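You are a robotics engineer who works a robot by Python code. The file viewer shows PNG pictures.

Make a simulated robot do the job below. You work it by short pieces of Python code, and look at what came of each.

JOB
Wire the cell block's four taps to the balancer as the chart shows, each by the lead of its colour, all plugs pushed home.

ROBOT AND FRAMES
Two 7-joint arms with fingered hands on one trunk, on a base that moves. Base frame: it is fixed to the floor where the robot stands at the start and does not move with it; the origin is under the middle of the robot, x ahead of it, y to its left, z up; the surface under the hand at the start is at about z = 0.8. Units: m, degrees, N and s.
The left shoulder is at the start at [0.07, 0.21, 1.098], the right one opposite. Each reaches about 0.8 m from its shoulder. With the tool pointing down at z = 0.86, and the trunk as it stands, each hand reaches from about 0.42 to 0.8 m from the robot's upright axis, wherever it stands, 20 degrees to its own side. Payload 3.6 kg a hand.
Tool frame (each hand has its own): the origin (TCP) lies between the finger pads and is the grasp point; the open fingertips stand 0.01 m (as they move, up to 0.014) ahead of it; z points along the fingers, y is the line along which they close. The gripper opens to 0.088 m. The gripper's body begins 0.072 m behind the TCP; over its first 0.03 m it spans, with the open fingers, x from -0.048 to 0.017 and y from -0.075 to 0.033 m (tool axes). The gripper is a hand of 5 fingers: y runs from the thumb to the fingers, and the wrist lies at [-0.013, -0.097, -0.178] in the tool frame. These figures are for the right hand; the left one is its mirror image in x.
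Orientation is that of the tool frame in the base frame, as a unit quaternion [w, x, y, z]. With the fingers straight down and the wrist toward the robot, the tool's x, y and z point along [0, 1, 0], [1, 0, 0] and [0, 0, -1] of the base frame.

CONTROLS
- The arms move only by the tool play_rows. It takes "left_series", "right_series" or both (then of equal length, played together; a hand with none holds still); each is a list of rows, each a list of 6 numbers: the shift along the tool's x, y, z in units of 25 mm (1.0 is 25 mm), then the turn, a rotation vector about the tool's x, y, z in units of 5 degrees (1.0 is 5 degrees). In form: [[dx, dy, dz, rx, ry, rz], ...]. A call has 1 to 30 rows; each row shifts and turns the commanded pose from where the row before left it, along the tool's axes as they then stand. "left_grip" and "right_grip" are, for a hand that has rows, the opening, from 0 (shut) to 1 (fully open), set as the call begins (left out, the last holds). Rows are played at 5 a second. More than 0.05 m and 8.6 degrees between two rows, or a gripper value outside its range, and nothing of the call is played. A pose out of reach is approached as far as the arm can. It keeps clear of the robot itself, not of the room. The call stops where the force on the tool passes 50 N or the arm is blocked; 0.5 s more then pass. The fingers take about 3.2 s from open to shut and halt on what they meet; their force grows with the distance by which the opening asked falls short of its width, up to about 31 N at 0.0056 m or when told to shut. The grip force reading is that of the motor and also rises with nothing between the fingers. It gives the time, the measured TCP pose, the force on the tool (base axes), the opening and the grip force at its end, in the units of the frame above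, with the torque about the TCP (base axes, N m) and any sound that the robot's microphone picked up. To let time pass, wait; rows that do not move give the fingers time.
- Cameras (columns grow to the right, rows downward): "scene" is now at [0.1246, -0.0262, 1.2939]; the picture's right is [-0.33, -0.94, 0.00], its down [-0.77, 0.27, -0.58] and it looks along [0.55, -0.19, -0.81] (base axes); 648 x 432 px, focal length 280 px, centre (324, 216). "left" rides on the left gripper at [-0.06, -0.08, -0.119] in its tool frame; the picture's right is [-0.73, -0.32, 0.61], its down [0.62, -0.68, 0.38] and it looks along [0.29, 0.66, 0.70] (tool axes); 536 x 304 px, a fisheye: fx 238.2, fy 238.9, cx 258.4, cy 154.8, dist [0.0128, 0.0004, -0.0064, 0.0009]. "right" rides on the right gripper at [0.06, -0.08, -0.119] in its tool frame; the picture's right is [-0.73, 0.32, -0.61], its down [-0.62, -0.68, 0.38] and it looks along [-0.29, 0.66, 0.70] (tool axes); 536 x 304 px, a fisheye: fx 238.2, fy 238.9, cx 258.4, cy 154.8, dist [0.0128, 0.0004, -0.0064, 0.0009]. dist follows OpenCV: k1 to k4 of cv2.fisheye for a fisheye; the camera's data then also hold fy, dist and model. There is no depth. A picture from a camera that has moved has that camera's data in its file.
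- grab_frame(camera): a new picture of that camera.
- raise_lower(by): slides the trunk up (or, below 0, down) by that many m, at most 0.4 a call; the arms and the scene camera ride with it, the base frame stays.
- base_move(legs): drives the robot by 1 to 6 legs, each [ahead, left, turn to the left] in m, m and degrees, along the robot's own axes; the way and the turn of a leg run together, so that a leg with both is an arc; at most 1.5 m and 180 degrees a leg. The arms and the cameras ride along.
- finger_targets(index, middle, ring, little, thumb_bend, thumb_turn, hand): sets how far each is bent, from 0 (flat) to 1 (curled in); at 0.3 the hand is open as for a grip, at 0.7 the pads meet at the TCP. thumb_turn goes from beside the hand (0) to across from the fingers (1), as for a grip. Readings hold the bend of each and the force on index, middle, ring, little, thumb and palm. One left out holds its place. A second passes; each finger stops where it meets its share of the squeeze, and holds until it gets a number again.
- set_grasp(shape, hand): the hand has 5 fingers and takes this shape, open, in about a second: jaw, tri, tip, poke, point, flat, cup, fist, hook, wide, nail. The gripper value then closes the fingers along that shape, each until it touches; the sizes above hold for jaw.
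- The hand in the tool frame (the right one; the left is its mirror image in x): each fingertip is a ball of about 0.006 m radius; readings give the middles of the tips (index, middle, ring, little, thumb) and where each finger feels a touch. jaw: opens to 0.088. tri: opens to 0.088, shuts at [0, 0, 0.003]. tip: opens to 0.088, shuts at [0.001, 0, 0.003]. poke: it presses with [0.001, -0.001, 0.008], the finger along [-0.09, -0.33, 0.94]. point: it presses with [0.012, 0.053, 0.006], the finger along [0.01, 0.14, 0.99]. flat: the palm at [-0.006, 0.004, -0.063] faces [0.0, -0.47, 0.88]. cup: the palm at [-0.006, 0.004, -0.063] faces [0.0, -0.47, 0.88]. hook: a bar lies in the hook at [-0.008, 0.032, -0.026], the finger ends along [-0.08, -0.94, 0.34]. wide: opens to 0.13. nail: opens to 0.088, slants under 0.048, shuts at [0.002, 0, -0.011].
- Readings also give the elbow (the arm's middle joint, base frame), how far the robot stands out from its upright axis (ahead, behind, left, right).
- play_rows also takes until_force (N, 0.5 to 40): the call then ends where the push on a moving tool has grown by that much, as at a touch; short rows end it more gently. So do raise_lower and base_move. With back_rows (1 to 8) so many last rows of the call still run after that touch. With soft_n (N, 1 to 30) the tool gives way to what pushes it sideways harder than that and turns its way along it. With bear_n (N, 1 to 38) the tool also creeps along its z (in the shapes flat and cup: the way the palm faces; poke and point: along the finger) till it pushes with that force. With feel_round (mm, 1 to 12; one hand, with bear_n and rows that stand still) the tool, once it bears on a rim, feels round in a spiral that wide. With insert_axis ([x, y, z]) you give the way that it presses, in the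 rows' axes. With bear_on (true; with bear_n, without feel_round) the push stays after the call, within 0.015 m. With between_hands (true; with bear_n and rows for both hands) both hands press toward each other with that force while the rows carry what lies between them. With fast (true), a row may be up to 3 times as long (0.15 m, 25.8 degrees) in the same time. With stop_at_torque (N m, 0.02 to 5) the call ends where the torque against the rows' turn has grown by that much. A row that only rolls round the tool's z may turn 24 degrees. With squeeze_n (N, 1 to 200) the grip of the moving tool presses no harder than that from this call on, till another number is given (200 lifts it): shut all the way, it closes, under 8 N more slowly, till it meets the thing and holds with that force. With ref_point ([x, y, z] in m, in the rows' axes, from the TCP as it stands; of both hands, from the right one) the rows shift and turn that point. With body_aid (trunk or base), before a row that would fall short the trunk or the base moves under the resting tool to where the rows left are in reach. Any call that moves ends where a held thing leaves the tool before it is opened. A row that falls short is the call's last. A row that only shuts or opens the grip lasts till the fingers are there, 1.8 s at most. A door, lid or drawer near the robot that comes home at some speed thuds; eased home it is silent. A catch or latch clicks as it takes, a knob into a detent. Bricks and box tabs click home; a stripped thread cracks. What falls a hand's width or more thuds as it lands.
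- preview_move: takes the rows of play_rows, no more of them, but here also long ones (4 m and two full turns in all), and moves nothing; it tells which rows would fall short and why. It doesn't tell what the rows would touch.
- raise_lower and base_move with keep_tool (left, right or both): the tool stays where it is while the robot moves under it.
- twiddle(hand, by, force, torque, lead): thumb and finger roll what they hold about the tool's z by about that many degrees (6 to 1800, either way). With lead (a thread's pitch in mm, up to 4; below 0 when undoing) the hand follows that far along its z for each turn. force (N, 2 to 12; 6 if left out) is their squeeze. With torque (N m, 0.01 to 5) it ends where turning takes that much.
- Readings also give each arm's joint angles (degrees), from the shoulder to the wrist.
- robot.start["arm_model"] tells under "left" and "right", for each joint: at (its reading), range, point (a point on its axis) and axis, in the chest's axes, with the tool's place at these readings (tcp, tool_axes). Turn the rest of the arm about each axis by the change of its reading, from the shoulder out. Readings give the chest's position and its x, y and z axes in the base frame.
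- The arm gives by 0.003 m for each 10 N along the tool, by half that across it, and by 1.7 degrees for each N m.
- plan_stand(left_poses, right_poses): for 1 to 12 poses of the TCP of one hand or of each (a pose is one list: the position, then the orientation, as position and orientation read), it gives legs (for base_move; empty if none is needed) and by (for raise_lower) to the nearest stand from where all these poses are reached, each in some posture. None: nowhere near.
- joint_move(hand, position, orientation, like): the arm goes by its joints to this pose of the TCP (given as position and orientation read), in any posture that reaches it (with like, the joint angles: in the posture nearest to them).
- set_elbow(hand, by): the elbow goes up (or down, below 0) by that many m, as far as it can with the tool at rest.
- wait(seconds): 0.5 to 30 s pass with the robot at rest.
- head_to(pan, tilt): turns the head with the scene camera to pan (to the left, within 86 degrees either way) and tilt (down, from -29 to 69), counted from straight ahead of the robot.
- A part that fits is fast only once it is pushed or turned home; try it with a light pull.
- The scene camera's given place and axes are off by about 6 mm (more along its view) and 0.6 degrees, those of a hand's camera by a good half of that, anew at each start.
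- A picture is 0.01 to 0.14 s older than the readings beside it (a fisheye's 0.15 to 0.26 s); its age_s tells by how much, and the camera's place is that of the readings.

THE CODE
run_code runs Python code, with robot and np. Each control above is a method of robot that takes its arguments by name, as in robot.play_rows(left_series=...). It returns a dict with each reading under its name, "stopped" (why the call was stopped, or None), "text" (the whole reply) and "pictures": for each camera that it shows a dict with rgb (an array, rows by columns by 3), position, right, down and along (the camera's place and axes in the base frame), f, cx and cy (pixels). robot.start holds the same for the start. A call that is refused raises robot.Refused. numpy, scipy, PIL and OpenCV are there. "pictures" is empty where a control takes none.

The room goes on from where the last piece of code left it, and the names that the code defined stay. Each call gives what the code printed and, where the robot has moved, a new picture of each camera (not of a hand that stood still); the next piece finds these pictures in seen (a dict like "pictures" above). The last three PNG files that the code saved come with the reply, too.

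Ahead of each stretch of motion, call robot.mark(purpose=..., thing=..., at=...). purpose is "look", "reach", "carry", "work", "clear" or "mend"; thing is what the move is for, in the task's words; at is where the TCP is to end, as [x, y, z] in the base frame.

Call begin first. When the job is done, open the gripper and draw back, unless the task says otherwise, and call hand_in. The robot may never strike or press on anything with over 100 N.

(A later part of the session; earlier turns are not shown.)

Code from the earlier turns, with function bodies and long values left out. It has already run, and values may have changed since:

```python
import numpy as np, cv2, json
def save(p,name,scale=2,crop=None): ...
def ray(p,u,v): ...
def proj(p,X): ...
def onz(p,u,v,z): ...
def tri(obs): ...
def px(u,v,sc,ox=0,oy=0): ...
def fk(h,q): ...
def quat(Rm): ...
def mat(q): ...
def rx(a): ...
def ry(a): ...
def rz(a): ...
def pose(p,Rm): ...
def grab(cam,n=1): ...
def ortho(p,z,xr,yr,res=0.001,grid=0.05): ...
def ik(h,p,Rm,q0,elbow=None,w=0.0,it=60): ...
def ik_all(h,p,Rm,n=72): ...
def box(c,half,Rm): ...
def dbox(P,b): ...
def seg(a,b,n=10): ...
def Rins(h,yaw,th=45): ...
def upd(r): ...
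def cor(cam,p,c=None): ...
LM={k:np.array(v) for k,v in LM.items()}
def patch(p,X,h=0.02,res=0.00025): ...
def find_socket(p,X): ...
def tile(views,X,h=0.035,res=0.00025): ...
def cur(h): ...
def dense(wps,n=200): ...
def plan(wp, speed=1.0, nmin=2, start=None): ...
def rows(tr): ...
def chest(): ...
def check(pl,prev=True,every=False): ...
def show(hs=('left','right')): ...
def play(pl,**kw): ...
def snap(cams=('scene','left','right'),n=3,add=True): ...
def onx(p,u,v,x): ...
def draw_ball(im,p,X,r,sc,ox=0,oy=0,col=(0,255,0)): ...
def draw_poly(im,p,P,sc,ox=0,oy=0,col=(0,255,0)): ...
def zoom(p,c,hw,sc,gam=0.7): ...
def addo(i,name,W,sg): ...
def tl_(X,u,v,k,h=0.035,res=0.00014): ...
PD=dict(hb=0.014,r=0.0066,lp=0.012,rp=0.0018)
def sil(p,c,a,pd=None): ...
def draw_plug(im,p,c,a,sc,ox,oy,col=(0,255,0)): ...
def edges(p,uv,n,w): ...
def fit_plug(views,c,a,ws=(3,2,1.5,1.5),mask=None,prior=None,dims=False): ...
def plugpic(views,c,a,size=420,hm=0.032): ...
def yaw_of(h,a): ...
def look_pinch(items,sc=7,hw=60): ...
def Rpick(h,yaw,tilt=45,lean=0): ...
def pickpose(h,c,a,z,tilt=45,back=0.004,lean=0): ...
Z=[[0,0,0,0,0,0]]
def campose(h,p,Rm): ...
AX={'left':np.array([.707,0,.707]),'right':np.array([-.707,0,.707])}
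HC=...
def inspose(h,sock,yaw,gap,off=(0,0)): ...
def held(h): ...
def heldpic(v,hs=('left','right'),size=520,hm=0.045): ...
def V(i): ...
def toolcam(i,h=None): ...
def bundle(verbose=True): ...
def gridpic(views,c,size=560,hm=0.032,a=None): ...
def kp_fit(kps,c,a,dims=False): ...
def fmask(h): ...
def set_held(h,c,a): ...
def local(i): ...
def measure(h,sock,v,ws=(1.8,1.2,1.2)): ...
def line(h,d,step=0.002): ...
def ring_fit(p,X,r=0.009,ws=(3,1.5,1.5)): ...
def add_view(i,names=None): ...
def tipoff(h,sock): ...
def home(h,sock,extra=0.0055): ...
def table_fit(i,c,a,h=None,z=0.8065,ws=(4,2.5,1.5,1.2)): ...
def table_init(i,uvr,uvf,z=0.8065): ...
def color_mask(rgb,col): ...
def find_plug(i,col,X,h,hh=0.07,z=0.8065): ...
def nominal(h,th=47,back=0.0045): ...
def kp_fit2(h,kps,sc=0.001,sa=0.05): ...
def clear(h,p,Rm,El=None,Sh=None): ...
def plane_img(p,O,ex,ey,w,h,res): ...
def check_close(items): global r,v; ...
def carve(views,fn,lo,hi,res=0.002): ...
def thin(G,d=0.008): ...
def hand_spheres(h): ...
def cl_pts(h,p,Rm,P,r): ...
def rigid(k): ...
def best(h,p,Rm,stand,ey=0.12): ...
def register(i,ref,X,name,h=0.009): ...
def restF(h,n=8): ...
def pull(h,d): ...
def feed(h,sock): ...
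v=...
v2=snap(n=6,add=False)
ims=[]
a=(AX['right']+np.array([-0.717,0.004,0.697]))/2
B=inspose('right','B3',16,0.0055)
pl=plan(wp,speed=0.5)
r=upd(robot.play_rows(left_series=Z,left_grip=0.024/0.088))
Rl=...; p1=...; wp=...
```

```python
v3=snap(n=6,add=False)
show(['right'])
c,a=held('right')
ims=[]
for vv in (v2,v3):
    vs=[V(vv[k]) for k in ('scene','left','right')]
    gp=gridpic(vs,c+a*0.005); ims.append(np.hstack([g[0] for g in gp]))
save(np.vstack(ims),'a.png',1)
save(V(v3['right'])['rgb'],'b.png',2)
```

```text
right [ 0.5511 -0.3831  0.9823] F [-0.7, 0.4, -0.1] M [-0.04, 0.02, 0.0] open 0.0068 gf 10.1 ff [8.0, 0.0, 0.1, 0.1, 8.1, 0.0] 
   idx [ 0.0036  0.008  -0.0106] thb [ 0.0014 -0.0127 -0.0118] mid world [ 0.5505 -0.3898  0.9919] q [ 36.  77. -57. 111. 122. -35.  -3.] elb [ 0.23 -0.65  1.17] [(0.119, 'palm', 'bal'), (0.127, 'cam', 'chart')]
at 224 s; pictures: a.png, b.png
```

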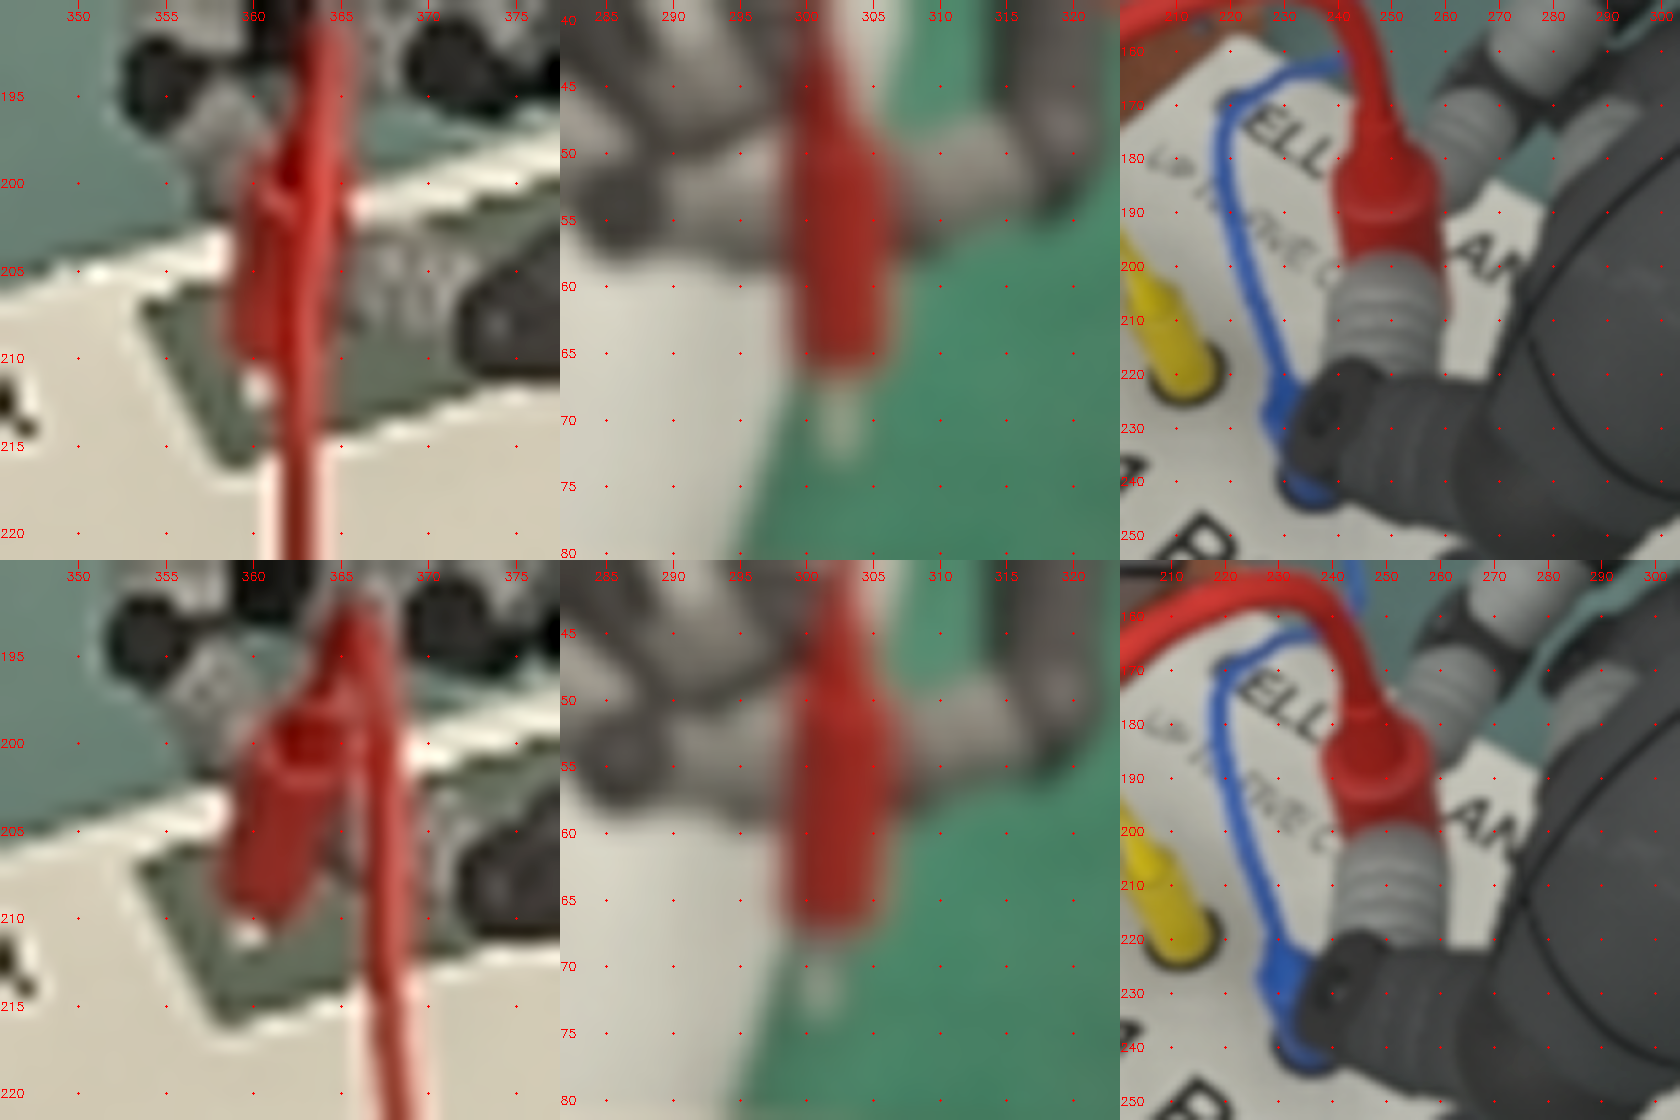

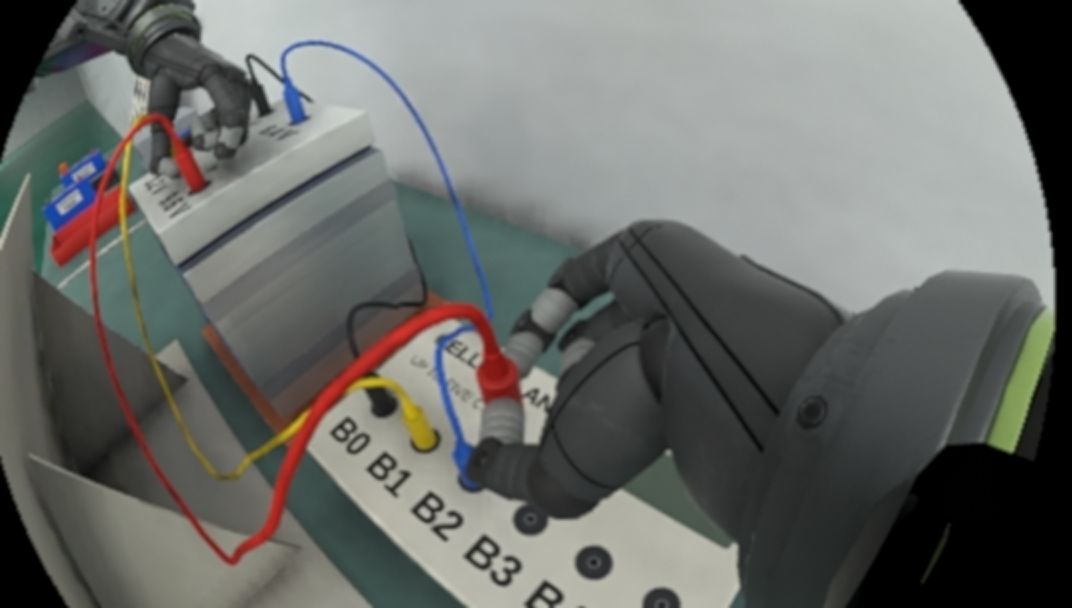

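```python
for k,i in v3.items(): print(k,[n for n,_ in add_view(i,['B3','B4','B5'] if k!='left' else ['B4','B5'])])
c,a=measure('right','B3',v3)
p,Rm=cur('right'); print(Rm.T@(c-p),Rm.T@a)
```

```text
scene ['B3', 'B4', 'B5']
left ['B4', 'B5']
right ['B3*[-0.4  1.1]', 'B4', 'B5*[-0.7  0.9]']
right tip-socket mm [ 2.2  2.9 85.9] axis [ 0.0972  0.0862 -0.9915] [24, 30, 15] 0.22 | expected [-1.8  0.5 85.8]
[ 0.0003 -0.0034 -0.0038] [-0.6733  0.1163  0.7302]
at 224 s; pictures: a.png
```

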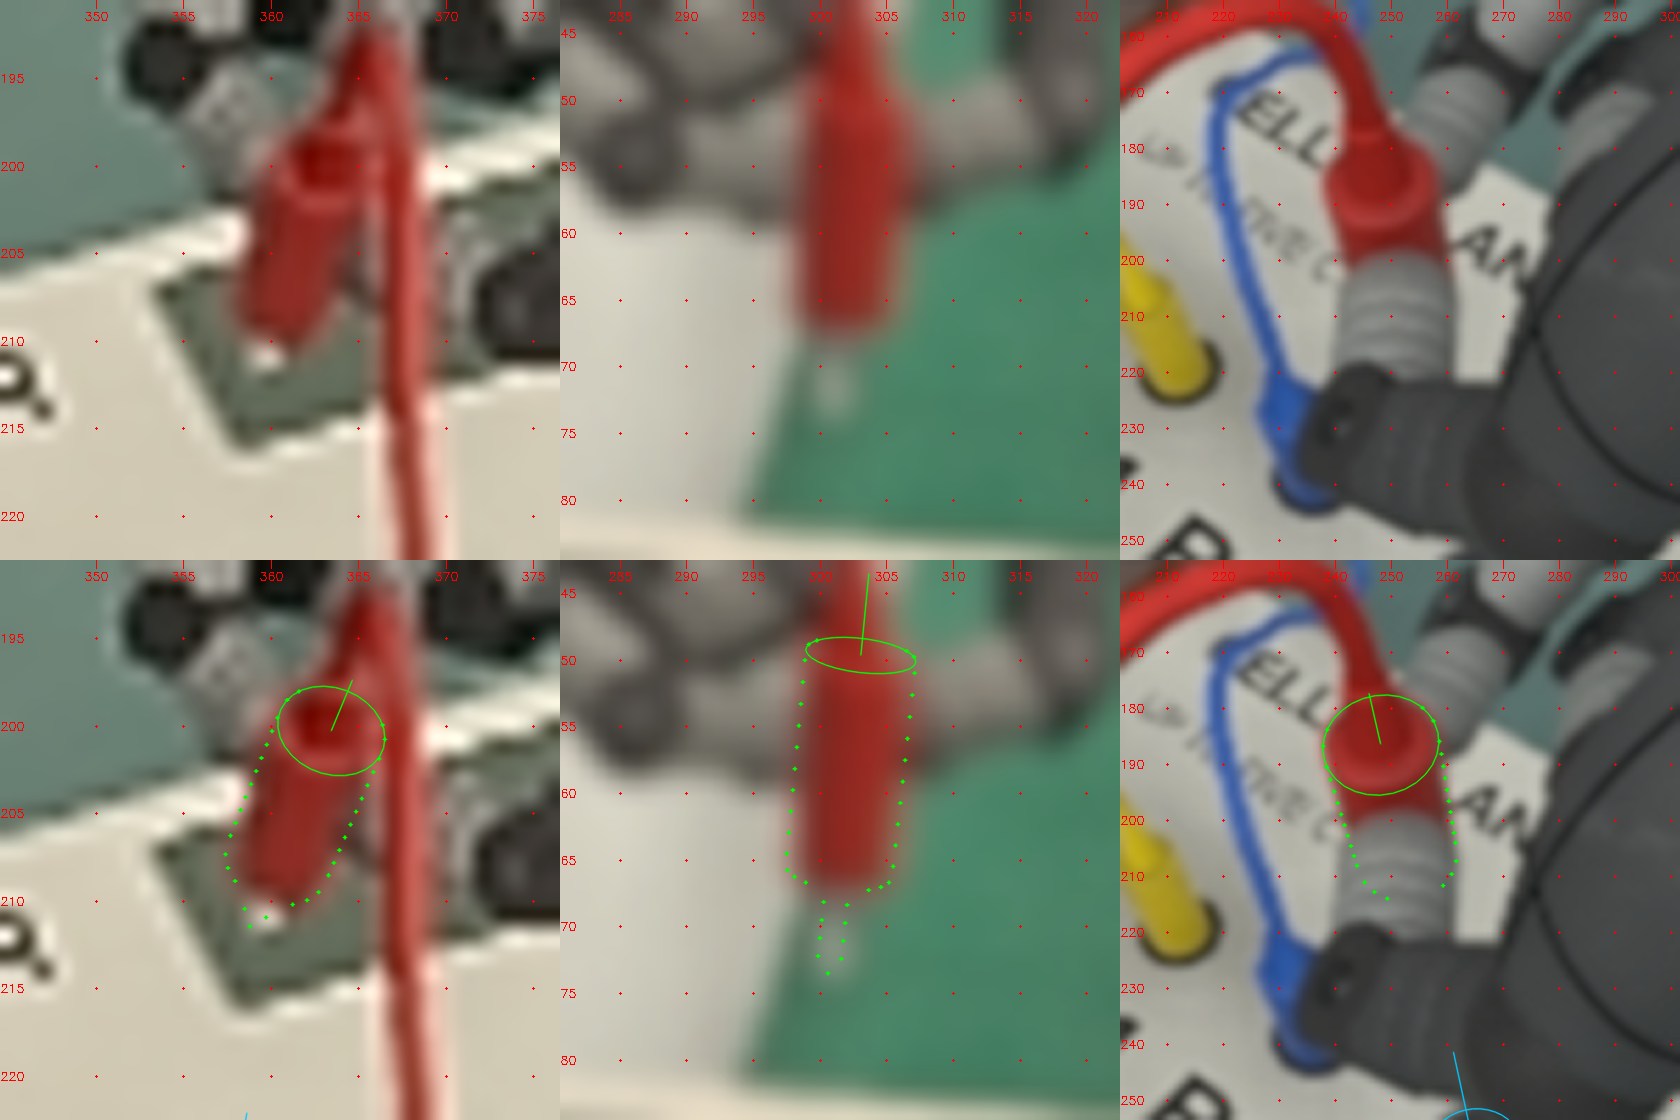

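```python
a2=a*0.75+np.array([0,0,-0.25]); set_held('right',c,a2)
B=inspose('right','B3',16,0.005)
p1,Rl=cur('left')
wp={'left':[(p1+0.02*(rz(-60)@np.array([0,1,0]))+np.array([0,0,0.045]),Rl),(np.array([0.59,-0.05,1.15]),Rpick('left',-40,-30))],'right':[(B[0]+[0,0,0.04],B[1]),B]}
pl=plan(wp,speed=0.5); check(pl)
robot.mark(purpose='carry',thing='red plug to B3',at=B[0].tolist())
r=play(pl)
v=snap(n=6,add=False)
for k,i in v.items(): print(k,[n for n,_ in add_view(i,['B4','B5'])])
c,a=measure('right','B3',v)
```

```text
left 13 rows; end q [ 93.  66. -83. 120. 108. -53.  27.] elbow [0.41 0.32 1.25] err 0.0000 [((0.032, 0), ('index', 'block')), ((0.034, 0), ('palm', 'block')), ((0.059, 0), ('wrist', 'block')), ((0.104, 0), ('fore', 'chart'))]
right 13 rows; end q [ 34.  69. -61. 102. 116. -35.  -5.] elbow [ 0.25 -0.63  1.14] err 0.0000 [((0.04, 13), ('palm', 'bal')), ((0.044, 12), ('index', 'bal')), ((0.068, 13), ('wrist', 'bal')), ((0.112, 13), ('palm', 'table'))]
every row is in reach
t 227.4 stopped: None {} chest z 1.242
left miss mm [-1.6 -0.3  0.8] deg 0.12
right miss mm [-1.6 -0.4 -2. ] deg 0.13
left [ 0.5884 -0.0503  1.1508] F [0.9, 0.5, 0.5] M [0.01, 0.0, -0.01] open 0.0244 gf 0.0 ff [0.1, 0.0, 0.0, 0.1, 0.0, 0.0] 
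   idx [-0.0017  0.0192 -0.0091] thb [-0.0017 -0.0186 -0.0106] mid world [ 0.5909 -0.0478  1.1602] q [ 93.  67. -82. 121. 108. -54.  27.] elb [0.41 0.33 1.25] [(0.17, 'index', 'block'), (0.174, 'palm', 'block')]
right [ 0.5497 -0.3843  0.8993] F [-0.1, 0.0, -0.4] M [-0.02, 0.03, -0.03] open 0.0067 gf 9.8 ff [7.9, 0.1, 0.0, 0.0, 8.2, 0.0] 
   idx [ 0.0036  0.008  -0.0106] thb [ 0.0043 -0.0128 -0.0114] mid world [ 0.5496 -0.3892  0.9102] q [ 34.  69. -61. 103. 115. -35.  -4.] elb [ 0.25 -0.63  1.14] [(0.038, 'palm', 'bal'), (0.042, 'index', 'bal')]
scene []
left []
right ['B4*[0.7 0. ]', 'B5']
right tip-socket mm [-0.7  2.5  3. ] axis [ 0.001   0.0252 -0.9997] [23, 24, 18] 0.2 | expected [-1.6 -0.5  3. ]
at 227 s; pictures: scene, right, left, a.png
```

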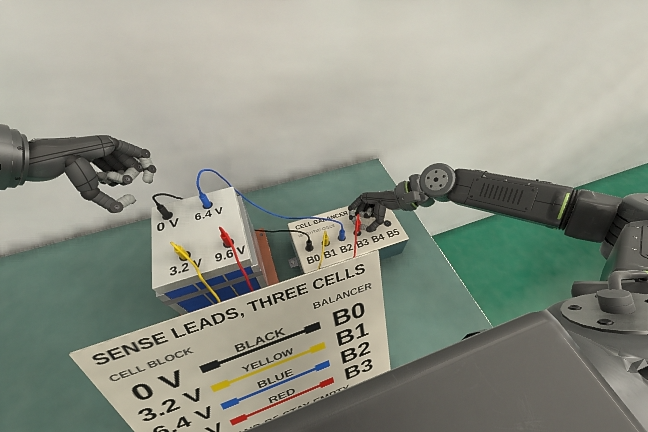

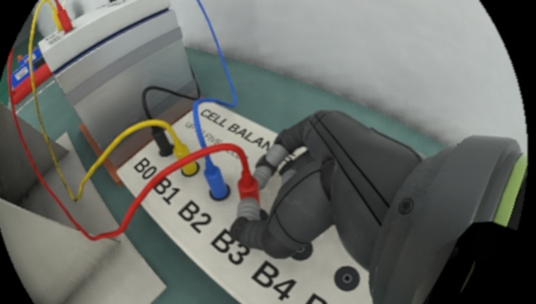

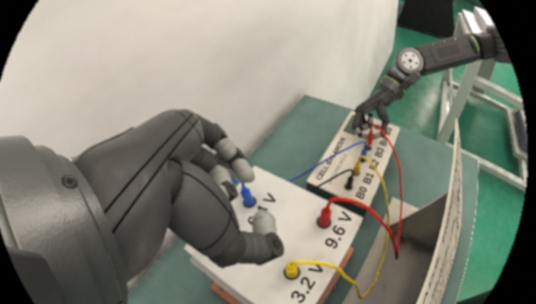

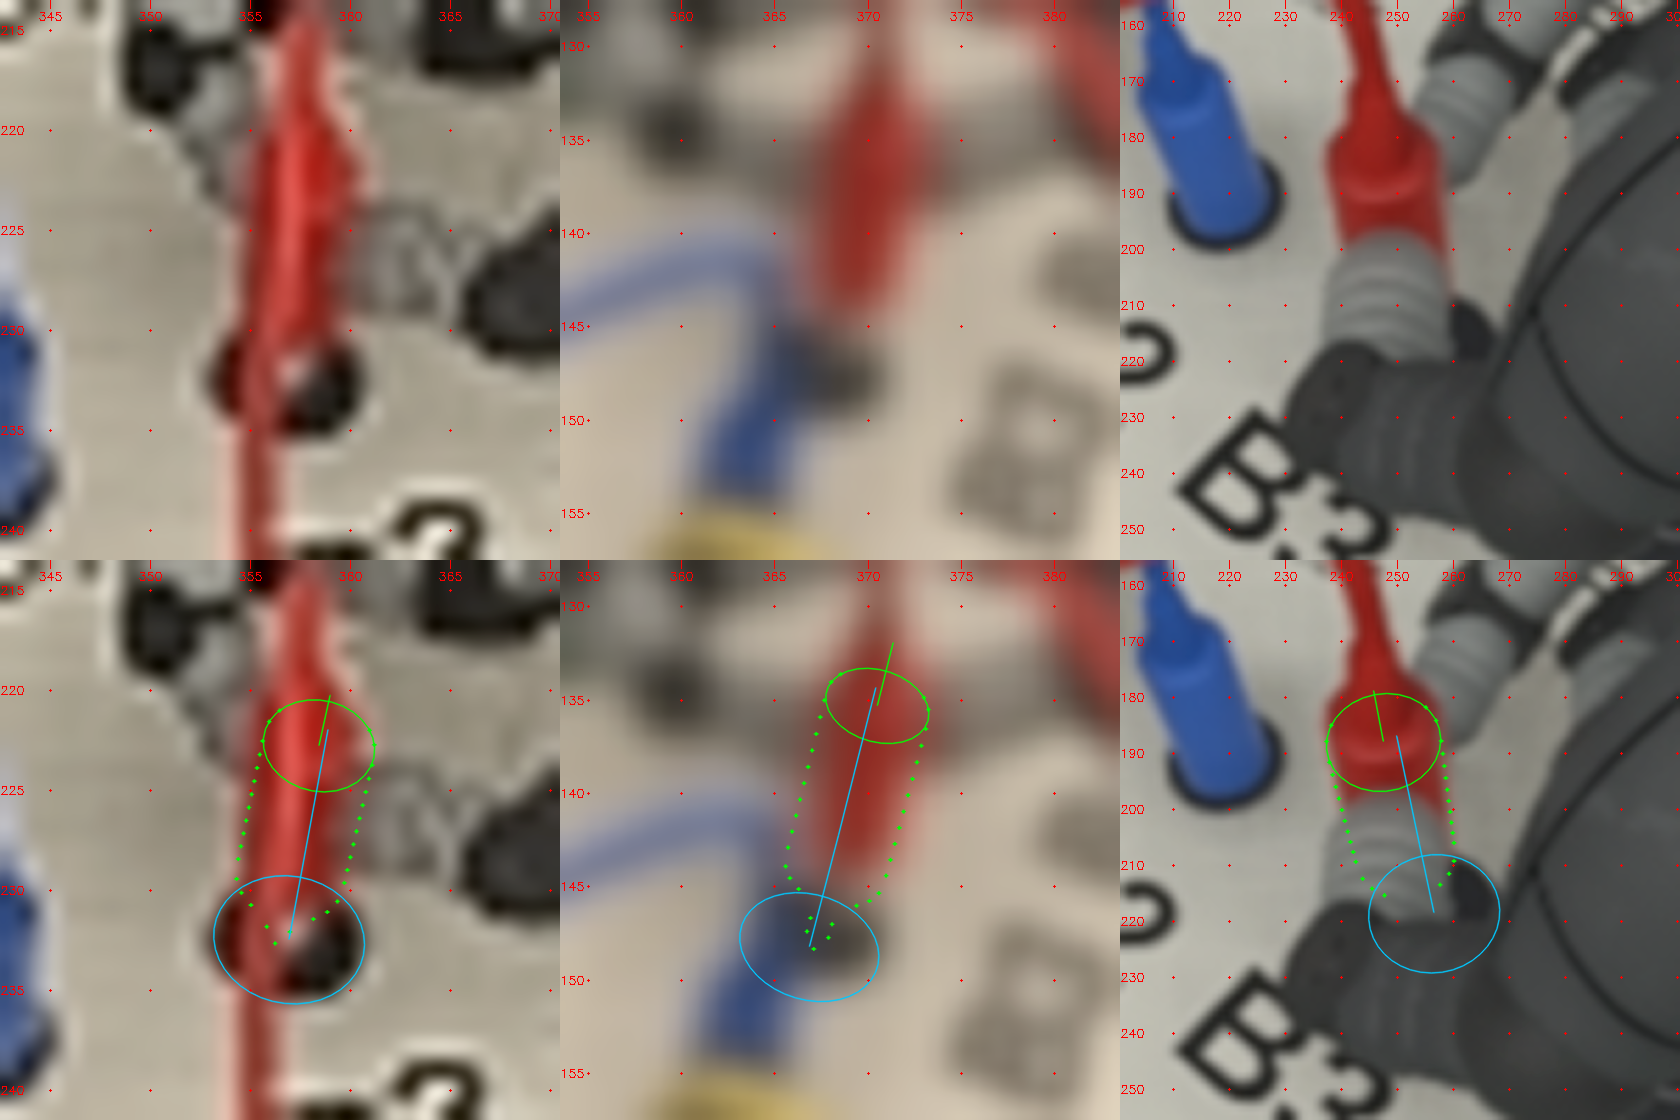

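```python
Sv,Lv,Rv=V(v['scene']),V(v['left']),V(v['right'])
for nm,P in (('S',Sv),('L',Lv),('R',Rv)):
    print(nm,[(k,proj(P,LM[k]).round(1).tolist()) for k in ('B0','B1','B2','B3','B4','B5')])
    print('  jac',[( (proj(P,LM['B3']+0.001*np.eye(3)[i])-proj(P,LM['B3'])).round(2).tolist()) for i in range(3)])
c,a=kp_fit2('right',[(Sv,'r',(357.9,221.9),.4),(Sv,'f',(356.9,228.9),.3),(Sv,'t',(356.7,232.2),.4),(Lv,'r',(370.2,135.4),.5),(Lv,'f',(368.6,144.3),.5),(Rv,'r',(247.4,183.2),.5),(Rv,'f',(251.2,206),1.0)],0.002,0.08)
print((c+a*(PD['hb']+PD['lp'])-LM['B3'])*1000,a)
def overlay(vs,c,a,sock,hm=0.032,extra=()):
    gp=gridpic(vs,c+a*0.015,hm=hm); raw=np.hstack([g[0] for g in gp]); ims=[]
    for p,(im,ox,oy,sc) in zip(vs,gp):
        im=im.copy(); draw_plug(im,p,c,a,sc,ox,oy); t=np.linspace(0,2*np.pi,40)
        for s in (sock,)+tuple(extra):
            draw_poly(im,p,LM[s]+0.009*np.c_[np.cos(t),np.sin(t),0*t],sc,ox,oy,(0,200,255))
            if s!=sock: draw_plug(im,p,LM[s]+[0,0,PD['hb']],np.array([0,0,-1.]),sc,ox,oy)
        draw_poly(im,p,[LM[sock],LM[sock]+[0,0,0.02],LM[sock]+[0,0,0.045]],sc,ox,oy,(0,200,255)); ims.append(im)
    save(np.vstack([raw,np.hstack(ims)]),'a.png',1)
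overlay([Sv,Lv,Rv],c,a,'B3',0.05,('B2','B1'))
```

```text
S [('B0', [309.1, 247.6]), ('B1', [325.4, 242.5]), ('B2', [341.3, 237.4]), ('B3', [357.0, 232.5]), ('B4', [372.1, 227.7]), ('B5', [387.0, 222.9])]
  jac [[-0.2, -0.32], [-0.37, 0.15], [0.04, -0.22]]
L [('B0', [347.3, 187.3]), ('B1', [354.7, 173.1]), ('B2', [361.1, 160.1]), ('B3', [366.9, 148.2]), ('B4', [371.9, 137.3]), ('B5', [376.4, 127.3])]
  jac [[-0.4, -0.13], [-0.1, 0.3], [0.08, -0.29]]
R [('B0', [167.1, 150.3]), ('B1', [190.4, 168.9]), ('B2', [219.8, 191.6]), ('B3', [256.6, 218.5]), ('B4', [299.7, 248.1]), ('B5', [346.8, 278.1])]
  jac [[0.74, -0.99], [-1.07, -0.62], [-0.12, -0.55]]
kp res [-0.6  0.2  0.1  0.1 -0.3  0.1 -0.9 -1.  -0.6 -1.4 -0.2  0.6 -0.2  0.5  0.9  1.5  0.8 -0.4 -0.6]
[-1.3712  2.3092  4.6798] [-0.0587 -0.0081 -0.9982]
at 227 s; pictures: a.png
```

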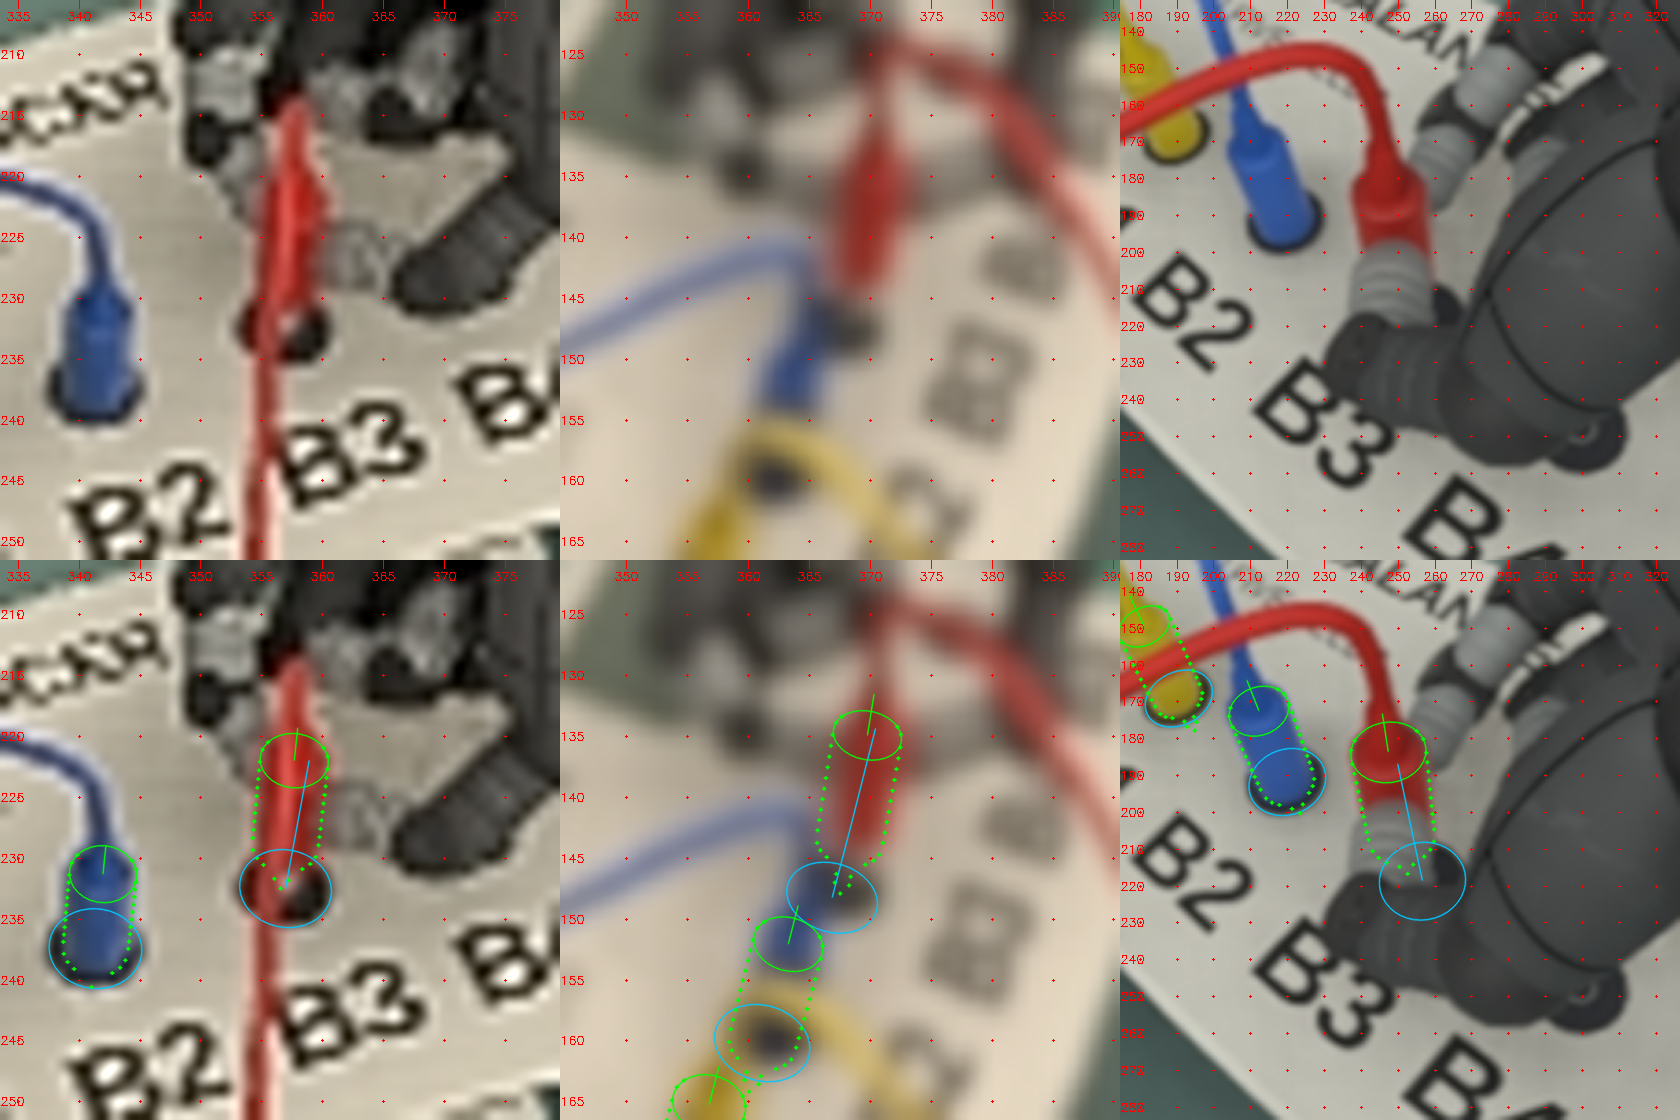

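```python
set_held('right',c+[0.0003,-0.0005,0],a)
robot.mark(purpose='work',thing='red plug into B3',at=(cur('right')[0]+[0.001,-0.002,-0.018]).tolist())
o=feed('right','B3')
v=snap(n=4,add=False)
c,a=held('right'); overlay([V(v[k]) for k in ('scene','left','right')],c,a,'B3',0.04)
```

```text
t 229.4 stopped: None {} chest z 1.2421
right miss mm [1.7 1.8 2.2] deg 0.19
right [ 0.5525 -0.3843  0.8903] F [2.2, -1.3, 3.6] M [-0.01, -0.03, -0.01] open 0.0076 gf 9.5 ff [9.8, 0.0, 0.0, 0.0, 8.8, 0.1] 
   idx [ 0.0035  0.0082 -0.0118] thb [ 0.0043 -0.0128 -0.0114] mid world [ 0.5526 -0.3896  0.9016] q [ 33.  68. -61. 101. 115. -35.  -6.] elb [ 0.25 -0.63  1.13] [(0.03, 'palm', 'bal'), (0.033, 'index', 'bal')]
tip now [ 1.8  1.8 -4.3]
at 229 s; pictures: scene, right, a.png
```

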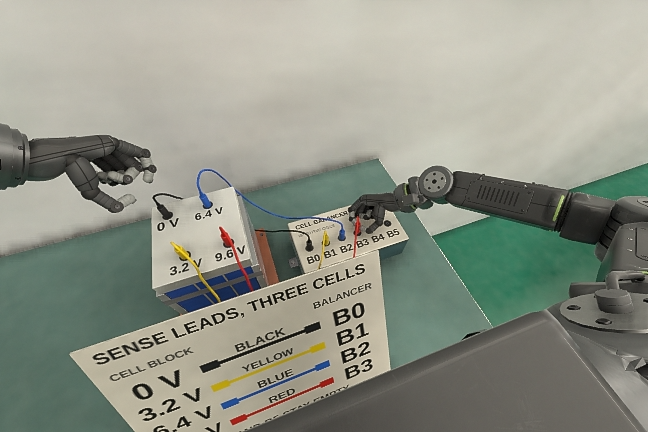

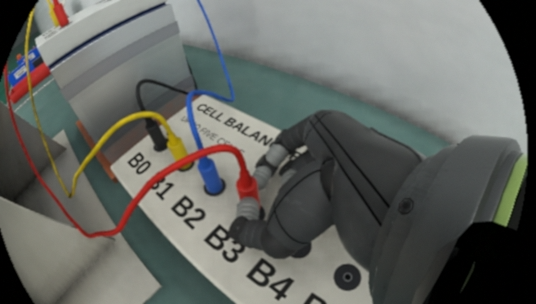

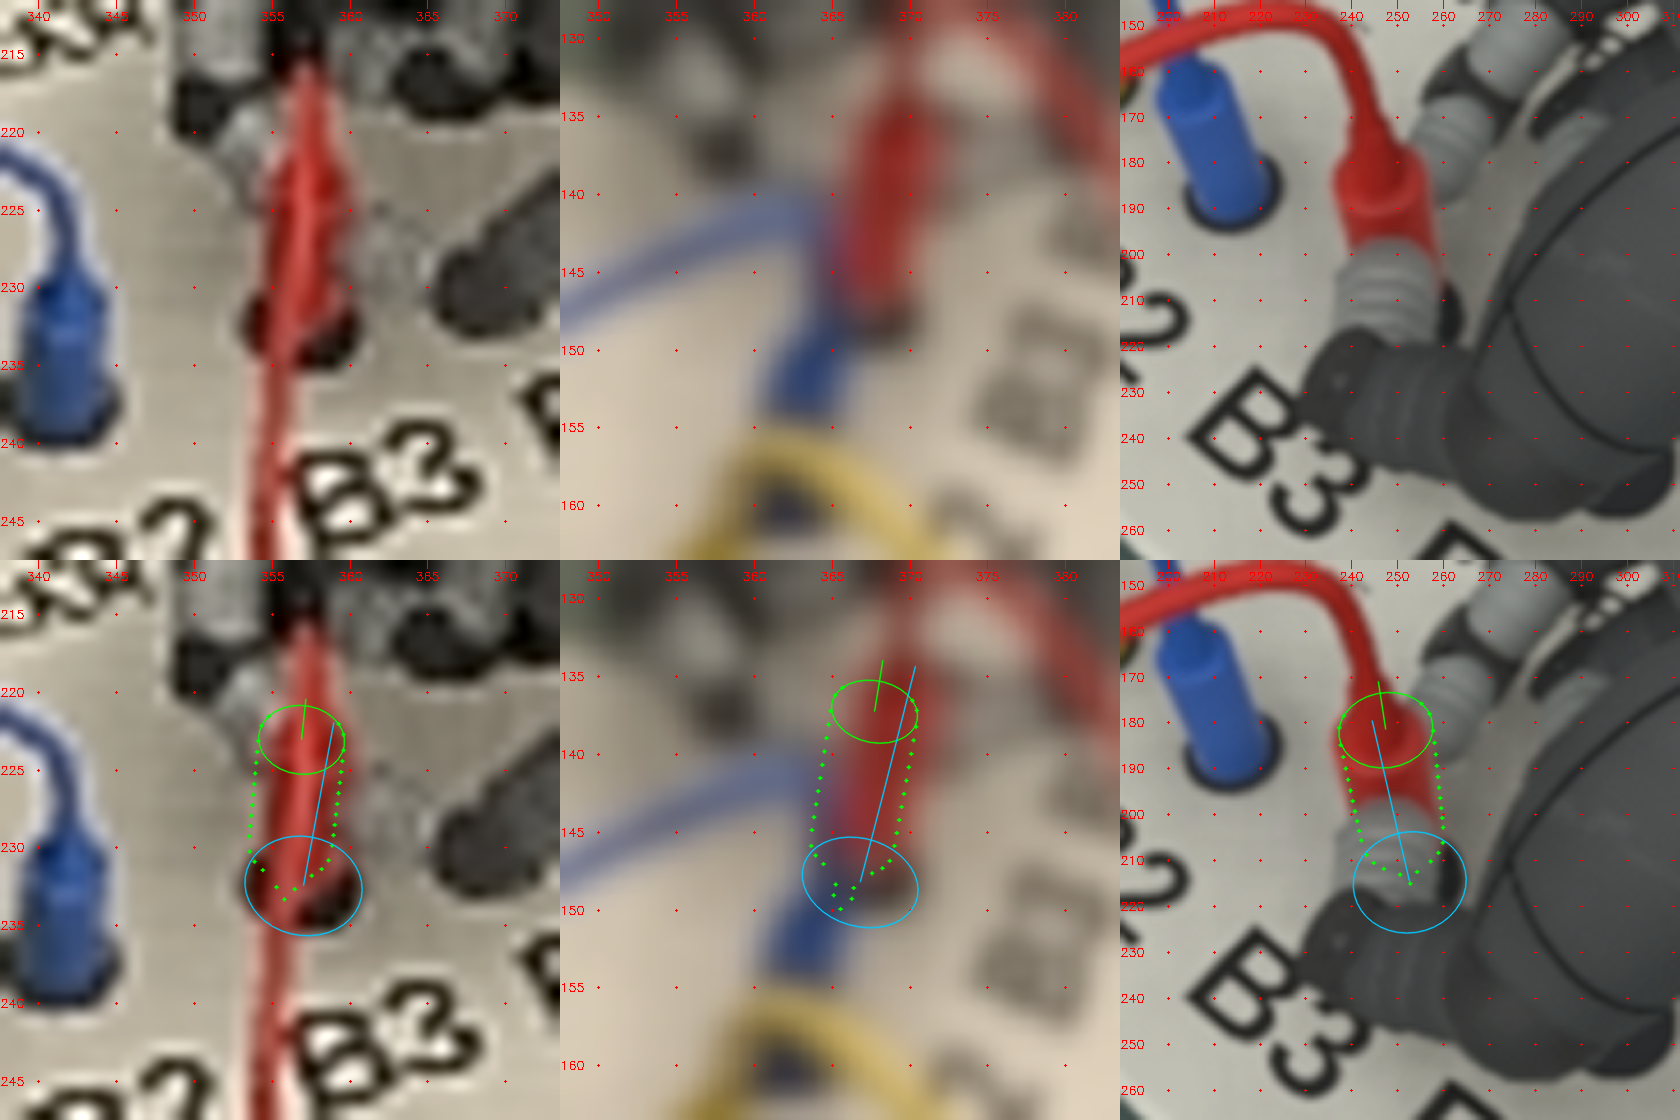

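```python
Sv,Lv,Rv=V(v['scene']),V(v['left']),V(v['right'])
show(['right'])
c,a=kp_fit2('right',[(Sv,'r',(357.1,223.5),.4),(Sv,'f',(356.7,230.3),.3),(Lv,'r',(368.7,137.5),.5),(Lv,'f',(367.5,146.2),.5),(Rv,'r',(247.0,183.3),.5),(Rv,'f',(251.7,206),1.0)],0.002,0.1)
print('c',(c-LM['B3'])*1000,'tip',(c+a*(PD['hb']+PD['lp'])-LM['B3'])*1000,a, 'model c',(held('right')[0]-LM['B3'])*1000)
overlay([Sv,Lv,Rv],c,a,'B3',0.04,('B2',))
```

```text
right [ 0.5525 -0.3843  0.8903] F [2.2, -1.3, 3.6] M [-0.01, -0.03, -0.01] open 0.0076 gf 9.5 ff [9.8, 0.0, 0.0, 0.0, 8.8, 0.1] 
   idx [ 0.0035  0.0082 -0.0118] thb [ 0.0043 -0.0128 -0.0114] mid world [ 0.5526 -0.3896  0.9016] q [ 33.  68. -61. 101. 115. -35.  -6.] elb [ 0.25 -0.63  1.13] [(0.03, 'palm', 'bal'), (0.033, 'index', 'bal')]
kp res [ 0.4 -0.1 -0.1 -0.2 -1.  -0.2 -1.3 -0.8 -0.2  0.1 -0.7  0.8 -0.6 -0.3 -0.2 -0.1  0. ]
c [ 2.0963  1.4533 22.3673] tip [ 0.4855  0.8974 -4.679 ] [-0.0594 -0.0205 -0.998 ] model c [ 3.3048  2.0286 22.7317]
at 229 s; pictures: a.png
```

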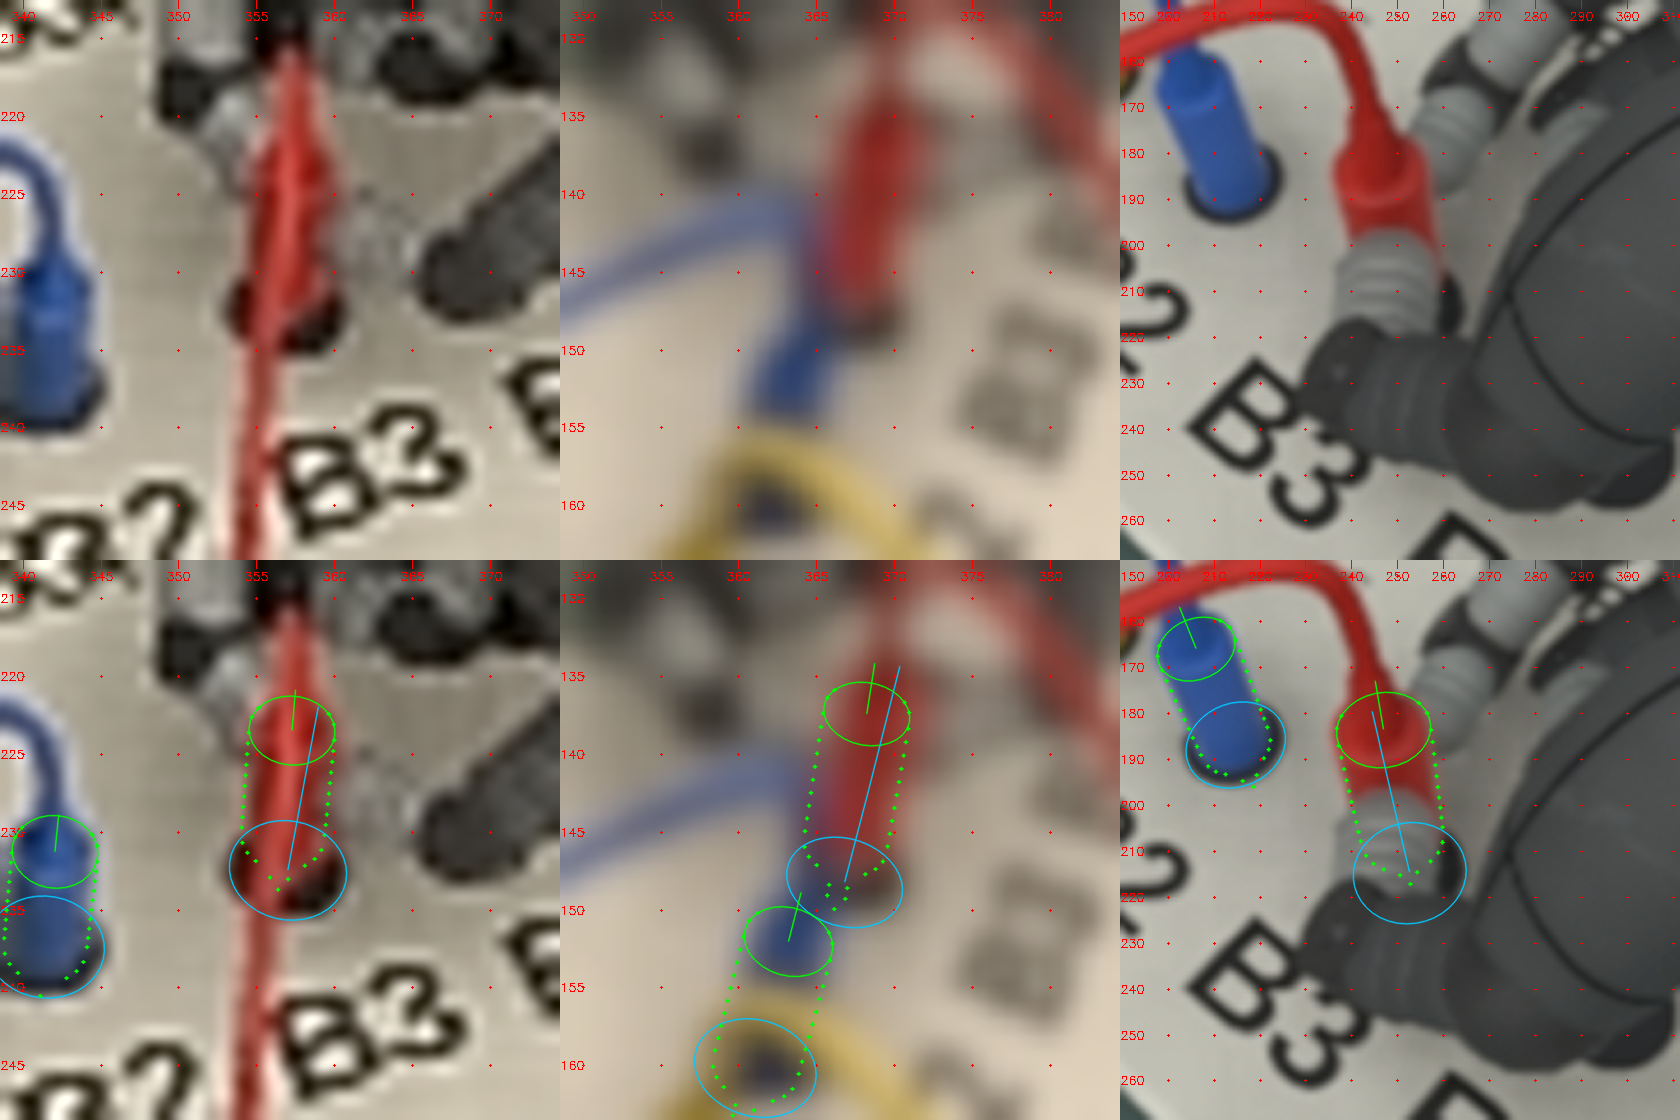

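```python
set_held('right',c,a)
o=tipoff('right','B3')
r=play(line('right',[-0.0013,-0.0009,-(PD['lp']+o[2]+0.005)],0.002),until_force=20,squeeze_n=25)
print('touch',r.get('right_touch'),'tip now',(tipoff('right','B3')*1000).round(1))
v=snap(n=6,add=False)
overlay([V(v[k]) for k in ('scene','left','right')],LM['B3']+[0,0,PD['hb']],np.array([0,0,-1.]),'B3',0.05,('B2',))
```

```text
t 231.2 stopped: None {'heard': 'snap'} chest z 1.2409
right miss mm [ 0.3 -0.8  2.3] deg 0.00
right [ 0.5515 -0.386   0.8788] F [1.5, -0.3, 12.7] M [0.02, -0.01, 0.03] open 0.0065 gf 24.7 ff [24.0, 0.1, 0.1, 0.1, 22.8, 0.0] 
   idx [ 0.0029  0.0083 -0.011 ] thb [ 0.0052 -0.0126 -0.0105] mid world [ 0.5515 -0.3906  0.8895] q [ 31.  67. -60.  99. 116. -35.  -9.] elb [ 0.25 -0.63  1.13] [(0.018, 'palm', 'bal'), (0.022, 'index', 'bal')]
touch [[0.0042, 0.0037, -0.0061], None, None, None, [0.0043, -0.0082, -0.0073]] tip now [ -0.5  -0.8 -16.2]
at 231 s; pictures: scene, right, a.png
```

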